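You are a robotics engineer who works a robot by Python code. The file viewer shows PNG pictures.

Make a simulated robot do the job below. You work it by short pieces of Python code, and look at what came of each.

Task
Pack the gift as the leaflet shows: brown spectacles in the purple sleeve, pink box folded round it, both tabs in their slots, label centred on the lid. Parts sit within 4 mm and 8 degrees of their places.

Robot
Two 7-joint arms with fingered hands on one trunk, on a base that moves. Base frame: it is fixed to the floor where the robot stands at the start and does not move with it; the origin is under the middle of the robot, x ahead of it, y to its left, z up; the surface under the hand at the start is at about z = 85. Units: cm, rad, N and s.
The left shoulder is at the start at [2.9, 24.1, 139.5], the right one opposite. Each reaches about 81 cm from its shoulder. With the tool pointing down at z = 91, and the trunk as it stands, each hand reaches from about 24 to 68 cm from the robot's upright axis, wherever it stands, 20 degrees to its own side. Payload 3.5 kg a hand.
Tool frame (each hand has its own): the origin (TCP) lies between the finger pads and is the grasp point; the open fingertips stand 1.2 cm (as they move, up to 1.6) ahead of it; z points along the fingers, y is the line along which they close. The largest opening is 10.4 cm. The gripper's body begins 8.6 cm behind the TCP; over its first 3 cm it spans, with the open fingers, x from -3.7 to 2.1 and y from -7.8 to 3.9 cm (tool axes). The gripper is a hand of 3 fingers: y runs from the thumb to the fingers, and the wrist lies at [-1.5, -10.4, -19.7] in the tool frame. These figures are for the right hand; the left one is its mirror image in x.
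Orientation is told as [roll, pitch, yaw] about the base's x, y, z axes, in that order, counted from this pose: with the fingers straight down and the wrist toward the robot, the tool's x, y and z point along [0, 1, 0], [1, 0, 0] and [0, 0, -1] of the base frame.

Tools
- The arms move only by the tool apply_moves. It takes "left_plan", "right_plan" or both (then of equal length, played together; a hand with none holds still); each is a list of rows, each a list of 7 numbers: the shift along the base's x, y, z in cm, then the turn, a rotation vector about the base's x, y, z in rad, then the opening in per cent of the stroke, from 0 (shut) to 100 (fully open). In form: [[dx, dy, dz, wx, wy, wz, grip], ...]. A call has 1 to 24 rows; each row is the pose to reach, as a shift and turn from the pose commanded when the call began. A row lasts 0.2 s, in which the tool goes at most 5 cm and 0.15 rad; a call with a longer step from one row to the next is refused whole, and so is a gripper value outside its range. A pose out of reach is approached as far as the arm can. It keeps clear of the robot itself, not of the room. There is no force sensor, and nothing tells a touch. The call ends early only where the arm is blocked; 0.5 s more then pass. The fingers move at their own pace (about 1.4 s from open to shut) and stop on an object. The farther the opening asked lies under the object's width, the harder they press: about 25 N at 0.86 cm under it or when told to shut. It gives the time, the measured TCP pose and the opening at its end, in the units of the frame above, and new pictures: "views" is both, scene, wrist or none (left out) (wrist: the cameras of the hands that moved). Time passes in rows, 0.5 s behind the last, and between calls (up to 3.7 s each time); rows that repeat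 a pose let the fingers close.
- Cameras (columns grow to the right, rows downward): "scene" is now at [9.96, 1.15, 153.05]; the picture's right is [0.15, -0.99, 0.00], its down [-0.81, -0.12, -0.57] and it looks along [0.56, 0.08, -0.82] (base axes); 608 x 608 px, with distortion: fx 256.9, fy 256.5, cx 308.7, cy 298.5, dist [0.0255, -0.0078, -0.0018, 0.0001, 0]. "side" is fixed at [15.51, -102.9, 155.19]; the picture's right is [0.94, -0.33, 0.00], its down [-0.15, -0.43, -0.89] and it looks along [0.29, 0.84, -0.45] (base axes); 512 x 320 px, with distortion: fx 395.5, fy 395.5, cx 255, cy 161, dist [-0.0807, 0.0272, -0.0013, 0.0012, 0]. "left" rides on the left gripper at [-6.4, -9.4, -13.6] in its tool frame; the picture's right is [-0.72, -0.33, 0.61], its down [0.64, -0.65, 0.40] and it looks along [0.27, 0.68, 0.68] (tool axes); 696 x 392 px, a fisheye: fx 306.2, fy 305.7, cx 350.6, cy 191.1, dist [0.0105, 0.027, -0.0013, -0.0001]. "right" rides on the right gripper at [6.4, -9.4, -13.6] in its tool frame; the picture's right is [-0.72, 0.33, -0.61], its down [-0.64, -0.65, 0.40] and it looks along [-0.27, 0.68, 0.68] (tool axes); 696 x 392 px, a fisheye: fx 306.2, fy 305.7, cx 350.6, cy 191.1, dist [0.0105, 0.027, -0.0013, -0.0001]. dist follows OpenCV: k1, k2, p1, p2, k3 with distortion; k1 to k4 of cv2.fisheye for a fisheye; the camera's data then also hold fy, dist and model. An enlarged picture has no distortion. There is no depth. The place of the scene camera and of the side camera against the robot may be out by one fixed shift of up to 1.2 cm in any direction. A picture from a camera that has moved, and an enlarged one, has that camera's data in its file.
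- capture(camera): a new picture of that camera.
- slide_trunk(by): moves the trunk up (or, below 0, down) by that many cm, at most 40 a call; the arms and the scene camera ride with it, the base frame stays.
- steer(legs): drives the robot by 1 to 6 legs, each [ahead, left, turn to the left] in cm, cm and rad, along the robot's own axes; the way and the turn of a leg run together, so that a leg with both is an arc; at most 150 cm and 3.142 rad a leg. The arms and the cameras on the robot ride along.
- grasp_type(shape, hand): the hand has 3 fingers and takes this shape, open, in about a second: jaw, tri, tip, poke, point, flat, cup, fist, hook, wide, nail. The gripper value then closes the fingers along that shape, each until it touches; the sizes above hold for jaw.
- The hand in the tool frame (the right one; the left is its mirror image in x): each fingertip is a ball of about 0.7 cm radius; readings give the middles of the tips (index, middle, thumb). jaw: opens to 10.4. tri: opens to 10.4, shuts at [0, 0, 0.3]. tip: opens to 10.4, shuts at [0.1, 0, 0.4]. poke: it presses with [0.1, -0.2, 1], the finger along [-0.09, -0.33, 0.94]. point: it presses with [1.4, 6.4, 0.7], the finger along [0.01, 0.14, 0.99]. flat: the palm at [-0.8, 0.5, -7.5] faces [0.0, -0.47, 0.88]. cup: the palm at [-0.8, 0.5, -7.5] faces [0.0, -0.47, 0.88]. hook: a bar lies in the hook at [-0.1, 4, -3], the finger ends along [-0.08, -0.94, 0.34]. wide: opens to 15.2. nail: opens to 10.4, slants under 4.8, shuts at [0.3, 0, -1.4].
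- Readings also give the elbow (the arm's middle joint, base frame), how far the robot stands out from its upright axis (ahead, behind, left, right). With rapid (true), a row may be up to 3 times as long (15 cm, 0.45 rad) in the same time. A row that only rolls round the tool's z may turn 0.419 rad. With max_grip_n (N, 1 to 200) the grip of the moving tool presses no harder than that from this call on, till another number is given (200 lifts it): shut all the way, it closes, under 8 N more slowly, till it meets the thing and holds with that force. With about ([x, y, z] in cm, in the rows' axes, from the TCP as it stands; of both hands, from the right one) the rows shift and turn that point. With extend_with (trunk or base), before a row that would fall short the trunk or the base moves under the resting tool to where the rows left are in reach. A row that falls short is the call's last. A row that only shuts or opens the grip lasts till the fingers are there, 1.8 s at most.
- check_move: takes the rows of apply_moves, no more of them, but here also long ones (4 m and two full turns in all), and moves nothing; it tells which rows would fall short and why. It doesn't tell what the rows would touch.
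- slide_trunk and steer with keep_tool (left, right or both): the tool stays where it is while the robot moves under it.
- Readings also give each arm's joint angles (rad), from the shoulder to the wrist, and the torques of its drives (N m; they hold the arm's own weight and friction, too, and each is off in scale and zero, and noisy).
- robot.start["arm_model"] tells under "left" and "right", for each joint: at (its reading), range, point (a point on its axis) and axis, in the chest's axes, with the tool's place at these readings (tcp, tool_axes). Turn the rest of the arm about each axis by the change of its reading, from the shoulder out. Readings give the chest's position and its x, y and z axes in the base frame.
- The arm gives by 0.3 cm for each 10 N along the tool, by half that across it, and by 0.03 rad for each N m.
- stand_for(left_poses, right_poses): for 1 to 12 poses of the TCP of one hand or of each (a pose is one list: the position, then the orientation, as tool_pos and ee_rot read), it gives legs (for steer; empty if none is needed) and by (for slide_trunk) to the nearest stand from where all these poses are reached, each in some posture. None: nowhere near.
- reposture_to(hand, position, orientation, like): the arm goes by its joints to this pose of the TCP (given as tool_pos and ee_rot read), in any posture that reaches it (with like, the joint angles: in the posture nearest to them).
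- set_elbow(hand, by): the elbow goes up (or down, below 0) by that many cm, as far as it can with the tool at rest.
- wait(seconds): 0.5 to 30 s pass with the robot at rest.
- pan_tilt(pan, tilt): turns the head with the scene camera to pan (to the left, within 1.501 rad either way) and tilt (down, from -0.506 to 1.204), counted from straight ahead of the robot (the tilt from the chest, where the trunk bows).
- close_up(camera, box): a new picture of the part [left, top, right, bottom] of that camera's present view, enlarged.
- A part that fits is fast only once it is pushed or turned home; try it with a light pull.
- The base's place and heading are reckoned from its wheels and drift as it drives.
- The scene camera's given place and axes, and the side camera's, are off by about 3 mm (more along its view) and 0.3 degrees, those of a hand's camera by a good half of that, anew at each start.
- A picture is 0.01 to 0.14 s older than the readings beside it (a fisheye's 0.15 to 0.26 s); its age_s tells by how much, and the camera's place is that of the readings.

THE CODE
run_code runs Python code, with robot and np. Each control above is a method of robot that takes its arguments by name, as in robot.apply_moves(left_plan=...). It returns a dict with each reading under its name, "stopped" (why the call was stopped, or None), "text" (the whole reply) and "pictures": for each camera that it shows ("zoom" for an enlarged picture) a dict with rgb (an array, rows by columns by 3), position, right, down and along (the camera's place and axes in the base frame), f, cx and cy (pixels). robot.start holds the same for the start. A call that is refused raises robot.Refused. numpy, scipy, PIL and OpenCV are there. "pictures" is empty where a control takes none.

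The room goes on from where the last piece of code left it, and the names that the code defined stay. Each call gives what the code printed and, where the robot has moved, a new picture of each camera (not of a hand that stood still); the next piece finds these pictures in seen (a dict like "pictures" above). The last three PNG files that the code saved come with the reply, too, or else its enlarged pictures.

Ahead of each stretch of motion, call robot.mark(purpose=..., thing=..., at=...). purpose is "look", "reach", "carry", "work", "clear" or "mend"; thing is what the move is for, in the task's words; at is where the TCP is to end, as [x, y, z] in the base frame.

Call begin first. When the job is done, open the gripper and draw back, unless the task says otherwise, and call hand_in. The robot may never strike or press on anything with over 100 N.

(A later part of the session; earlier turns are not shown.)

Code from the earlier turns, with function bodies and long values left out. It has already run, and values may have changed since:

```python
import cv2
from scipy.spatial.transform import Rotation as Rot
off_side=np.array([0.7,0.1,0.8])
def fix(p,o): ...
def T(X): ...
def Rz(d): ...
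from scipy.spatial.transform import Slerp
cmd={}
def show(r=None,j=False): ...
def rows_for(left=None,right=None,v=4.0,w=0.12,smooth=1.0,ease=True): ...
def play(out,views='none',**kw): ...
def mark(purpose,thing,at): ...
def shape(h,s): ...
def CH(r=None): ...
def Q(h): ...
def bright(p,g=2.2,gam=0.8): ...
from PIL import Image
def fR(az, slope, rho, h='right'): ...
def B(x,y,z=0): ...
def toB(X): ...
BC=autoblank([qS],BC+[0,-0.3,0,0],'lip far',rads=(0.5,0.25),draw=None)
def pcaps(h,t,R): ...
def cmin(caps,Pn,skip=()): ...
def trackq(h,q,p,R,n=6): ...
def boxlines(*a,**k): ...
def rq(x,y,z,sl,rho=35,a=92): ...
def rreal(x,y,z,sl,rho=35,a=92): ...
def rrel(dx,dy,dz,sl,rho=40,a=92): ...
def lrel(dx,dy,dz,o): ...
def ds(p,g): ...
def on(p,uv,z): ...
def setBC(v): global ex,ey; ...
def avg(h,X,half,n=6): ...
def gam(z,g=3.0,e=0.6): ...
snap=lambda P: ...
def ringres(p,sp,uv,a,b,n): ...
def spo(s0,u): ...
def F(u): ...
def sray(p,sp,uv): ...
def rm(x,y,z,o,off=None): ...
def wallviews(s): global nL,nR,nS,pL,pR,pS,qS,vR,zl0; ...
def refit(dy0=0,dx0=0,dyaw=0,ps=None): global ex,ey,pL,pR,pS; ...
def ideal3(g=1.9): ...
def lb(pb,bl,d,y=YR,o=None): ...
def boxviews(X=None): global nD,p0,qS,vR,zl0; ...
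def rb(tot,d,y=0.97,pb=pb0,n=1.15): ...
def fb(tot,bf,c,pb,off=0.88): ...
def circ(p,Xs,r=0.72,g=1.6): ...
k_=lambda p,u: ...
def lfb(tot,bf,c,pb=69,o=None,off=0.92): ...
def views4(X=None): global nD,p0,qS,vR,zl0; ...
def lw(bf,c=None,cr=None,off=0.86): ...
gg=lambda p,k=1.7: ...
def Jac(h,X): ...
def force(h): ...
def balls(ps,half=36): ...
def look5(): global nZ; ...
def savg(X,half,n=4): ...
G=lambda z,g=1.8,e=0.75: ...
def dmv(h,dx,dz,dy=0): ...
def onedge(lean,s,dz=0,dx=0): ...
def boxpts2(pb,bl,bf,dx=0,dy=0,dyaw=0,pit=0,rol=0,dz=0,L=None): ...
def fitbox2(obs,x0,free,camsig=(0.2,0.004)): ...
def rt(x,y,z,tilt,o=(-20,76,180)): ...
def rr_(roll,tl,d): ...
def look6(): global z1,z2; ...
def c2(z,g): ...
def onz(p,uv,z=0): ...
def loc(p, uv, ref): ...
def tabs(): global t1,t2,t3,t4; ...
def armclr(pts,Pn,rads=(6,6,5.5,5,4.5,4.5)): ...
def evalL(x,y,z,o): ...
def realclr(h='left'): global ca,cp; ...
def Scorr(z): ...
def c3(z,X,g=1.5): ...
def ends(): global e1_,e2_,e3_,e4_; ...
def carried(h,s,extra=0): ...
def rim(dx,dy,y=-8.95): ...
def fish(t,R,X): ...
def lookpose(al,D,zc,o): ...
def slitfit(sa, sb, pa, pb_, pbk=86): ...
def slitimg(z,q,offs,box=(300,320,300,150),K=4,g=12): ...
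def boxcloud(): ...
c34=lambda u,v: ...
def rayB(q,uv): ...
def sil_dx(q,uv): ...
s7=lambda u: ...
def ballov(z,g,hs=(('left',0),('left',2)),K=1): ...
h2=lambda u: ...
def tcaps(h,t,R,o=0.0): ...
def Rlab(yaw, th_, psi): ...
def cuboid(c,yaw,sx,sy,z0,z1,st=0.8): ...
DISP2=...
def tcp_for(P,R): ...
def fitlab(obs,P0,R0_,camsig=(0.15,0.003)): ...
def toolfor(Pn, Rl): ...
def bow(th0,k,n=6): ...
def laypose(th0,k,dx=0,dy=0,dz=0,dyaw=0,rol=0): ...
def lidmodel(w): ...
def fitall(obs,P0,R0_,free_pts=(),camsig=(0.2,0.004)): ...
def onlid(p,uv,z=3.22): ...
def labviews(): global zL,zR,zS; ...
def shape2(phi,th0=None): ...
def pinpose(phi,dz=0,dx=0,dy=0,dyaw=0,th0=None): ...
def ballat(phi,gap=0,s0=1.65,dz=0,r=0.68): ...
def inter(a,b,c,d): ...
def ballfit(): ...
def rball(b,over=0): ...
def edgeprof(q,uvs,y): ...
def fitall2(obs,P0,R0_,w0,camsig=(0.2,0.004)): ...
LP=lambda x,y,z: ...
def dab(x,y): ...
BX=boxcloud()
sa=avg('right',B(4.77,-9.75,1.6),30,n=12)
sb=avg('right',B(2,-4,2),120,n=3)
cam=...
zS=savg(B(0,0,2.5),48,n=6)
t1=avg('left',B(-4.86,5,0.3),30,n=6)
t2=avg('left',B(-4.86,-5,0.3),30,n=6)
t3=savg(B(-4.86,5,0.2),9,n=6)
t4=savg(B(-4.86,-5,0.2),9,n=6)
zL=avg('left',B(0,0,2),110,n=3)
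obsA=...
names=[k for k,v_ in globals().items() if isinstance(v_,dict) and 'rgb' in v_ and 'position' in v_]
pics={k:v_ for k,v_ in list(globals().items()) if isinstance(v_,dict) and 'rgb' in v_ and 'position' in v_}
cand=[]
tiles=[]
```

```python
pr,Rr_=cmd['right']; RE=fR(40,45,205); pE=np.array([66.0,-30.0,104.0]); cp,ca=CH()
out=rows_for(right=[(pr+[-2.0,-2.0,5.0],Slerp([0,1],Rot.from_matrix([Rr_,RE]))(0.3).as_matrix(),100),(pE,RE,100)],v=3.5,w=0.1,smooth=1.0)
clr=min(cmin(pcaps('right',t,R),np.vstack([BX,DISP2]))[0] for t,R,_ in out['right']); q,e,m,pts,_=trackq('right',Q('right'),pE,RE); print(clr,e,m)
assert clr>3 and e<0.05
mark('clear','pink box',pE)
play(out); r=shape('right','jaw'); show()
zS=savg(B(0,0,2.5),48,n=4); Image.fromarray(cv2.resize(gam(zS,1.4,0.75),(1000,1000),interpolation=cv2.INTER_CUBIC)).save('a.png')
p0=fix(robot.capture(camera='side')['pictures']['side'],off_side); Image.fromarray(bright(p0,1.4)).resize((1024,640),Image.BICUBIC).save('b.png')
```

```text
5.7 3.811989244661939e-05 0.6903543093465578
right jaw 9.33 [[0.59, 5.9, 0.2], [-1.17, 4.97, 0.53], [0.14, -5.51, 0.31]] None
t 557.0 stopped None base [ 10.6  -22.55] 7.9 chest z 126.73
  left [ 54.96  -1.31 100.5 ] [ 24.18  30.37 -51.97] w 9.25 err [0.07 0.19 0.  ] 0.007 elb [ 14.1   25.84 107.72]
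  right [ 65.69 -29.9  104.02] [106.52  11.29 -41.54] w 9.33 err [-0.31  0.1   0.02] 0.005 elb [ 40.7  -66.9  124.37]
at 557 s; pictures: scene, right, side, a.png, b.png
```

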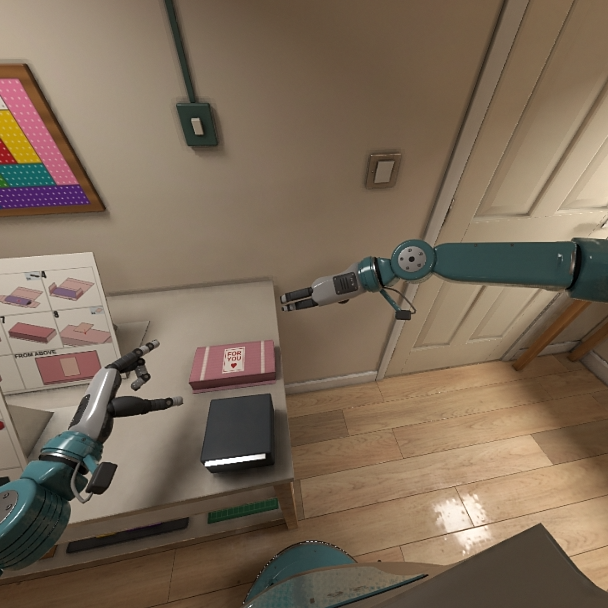

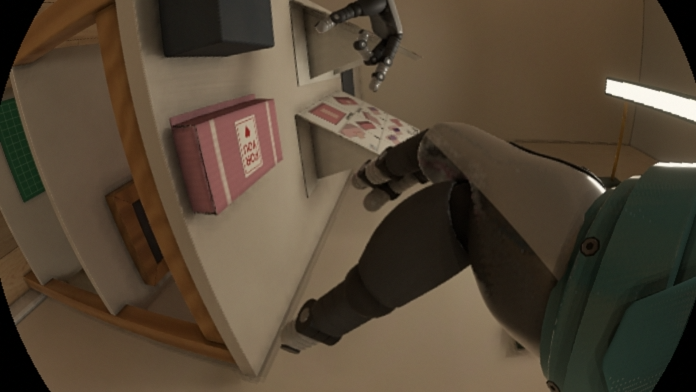

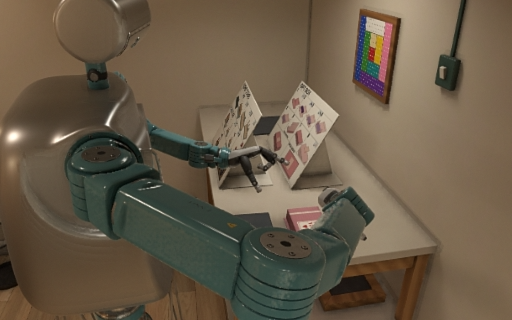

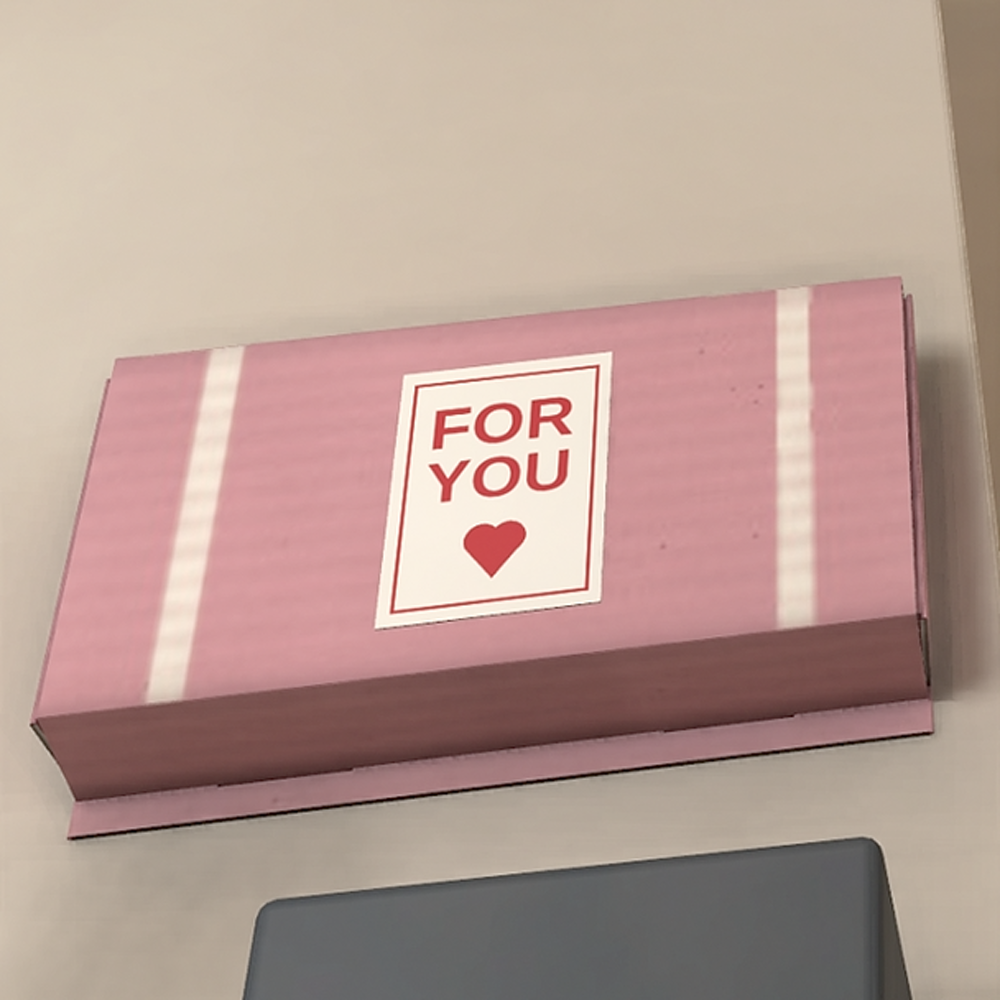

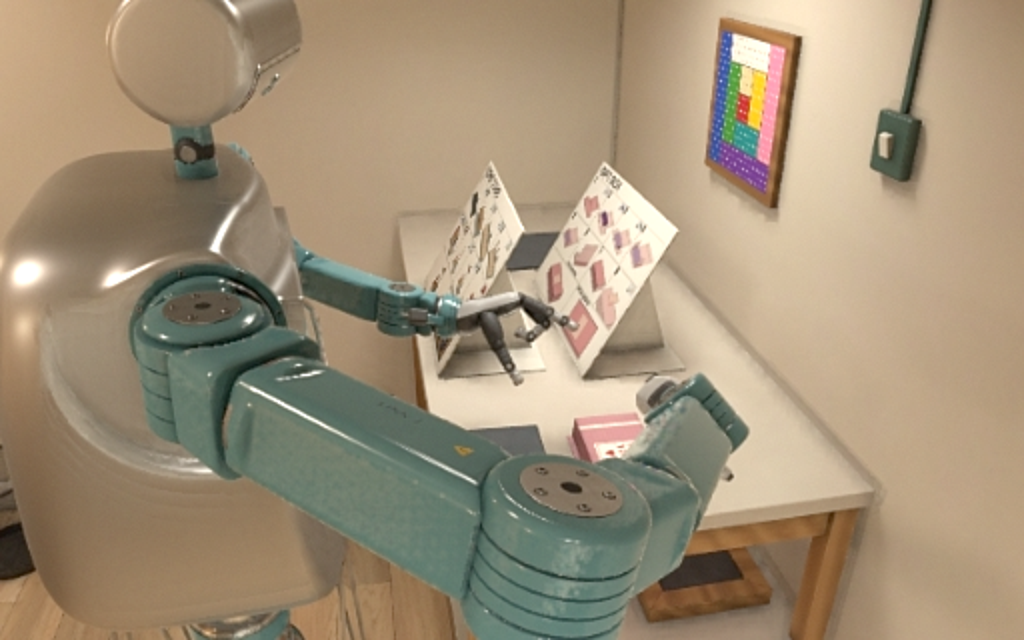

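Request:
hand_in()

```text
Handed in.
```

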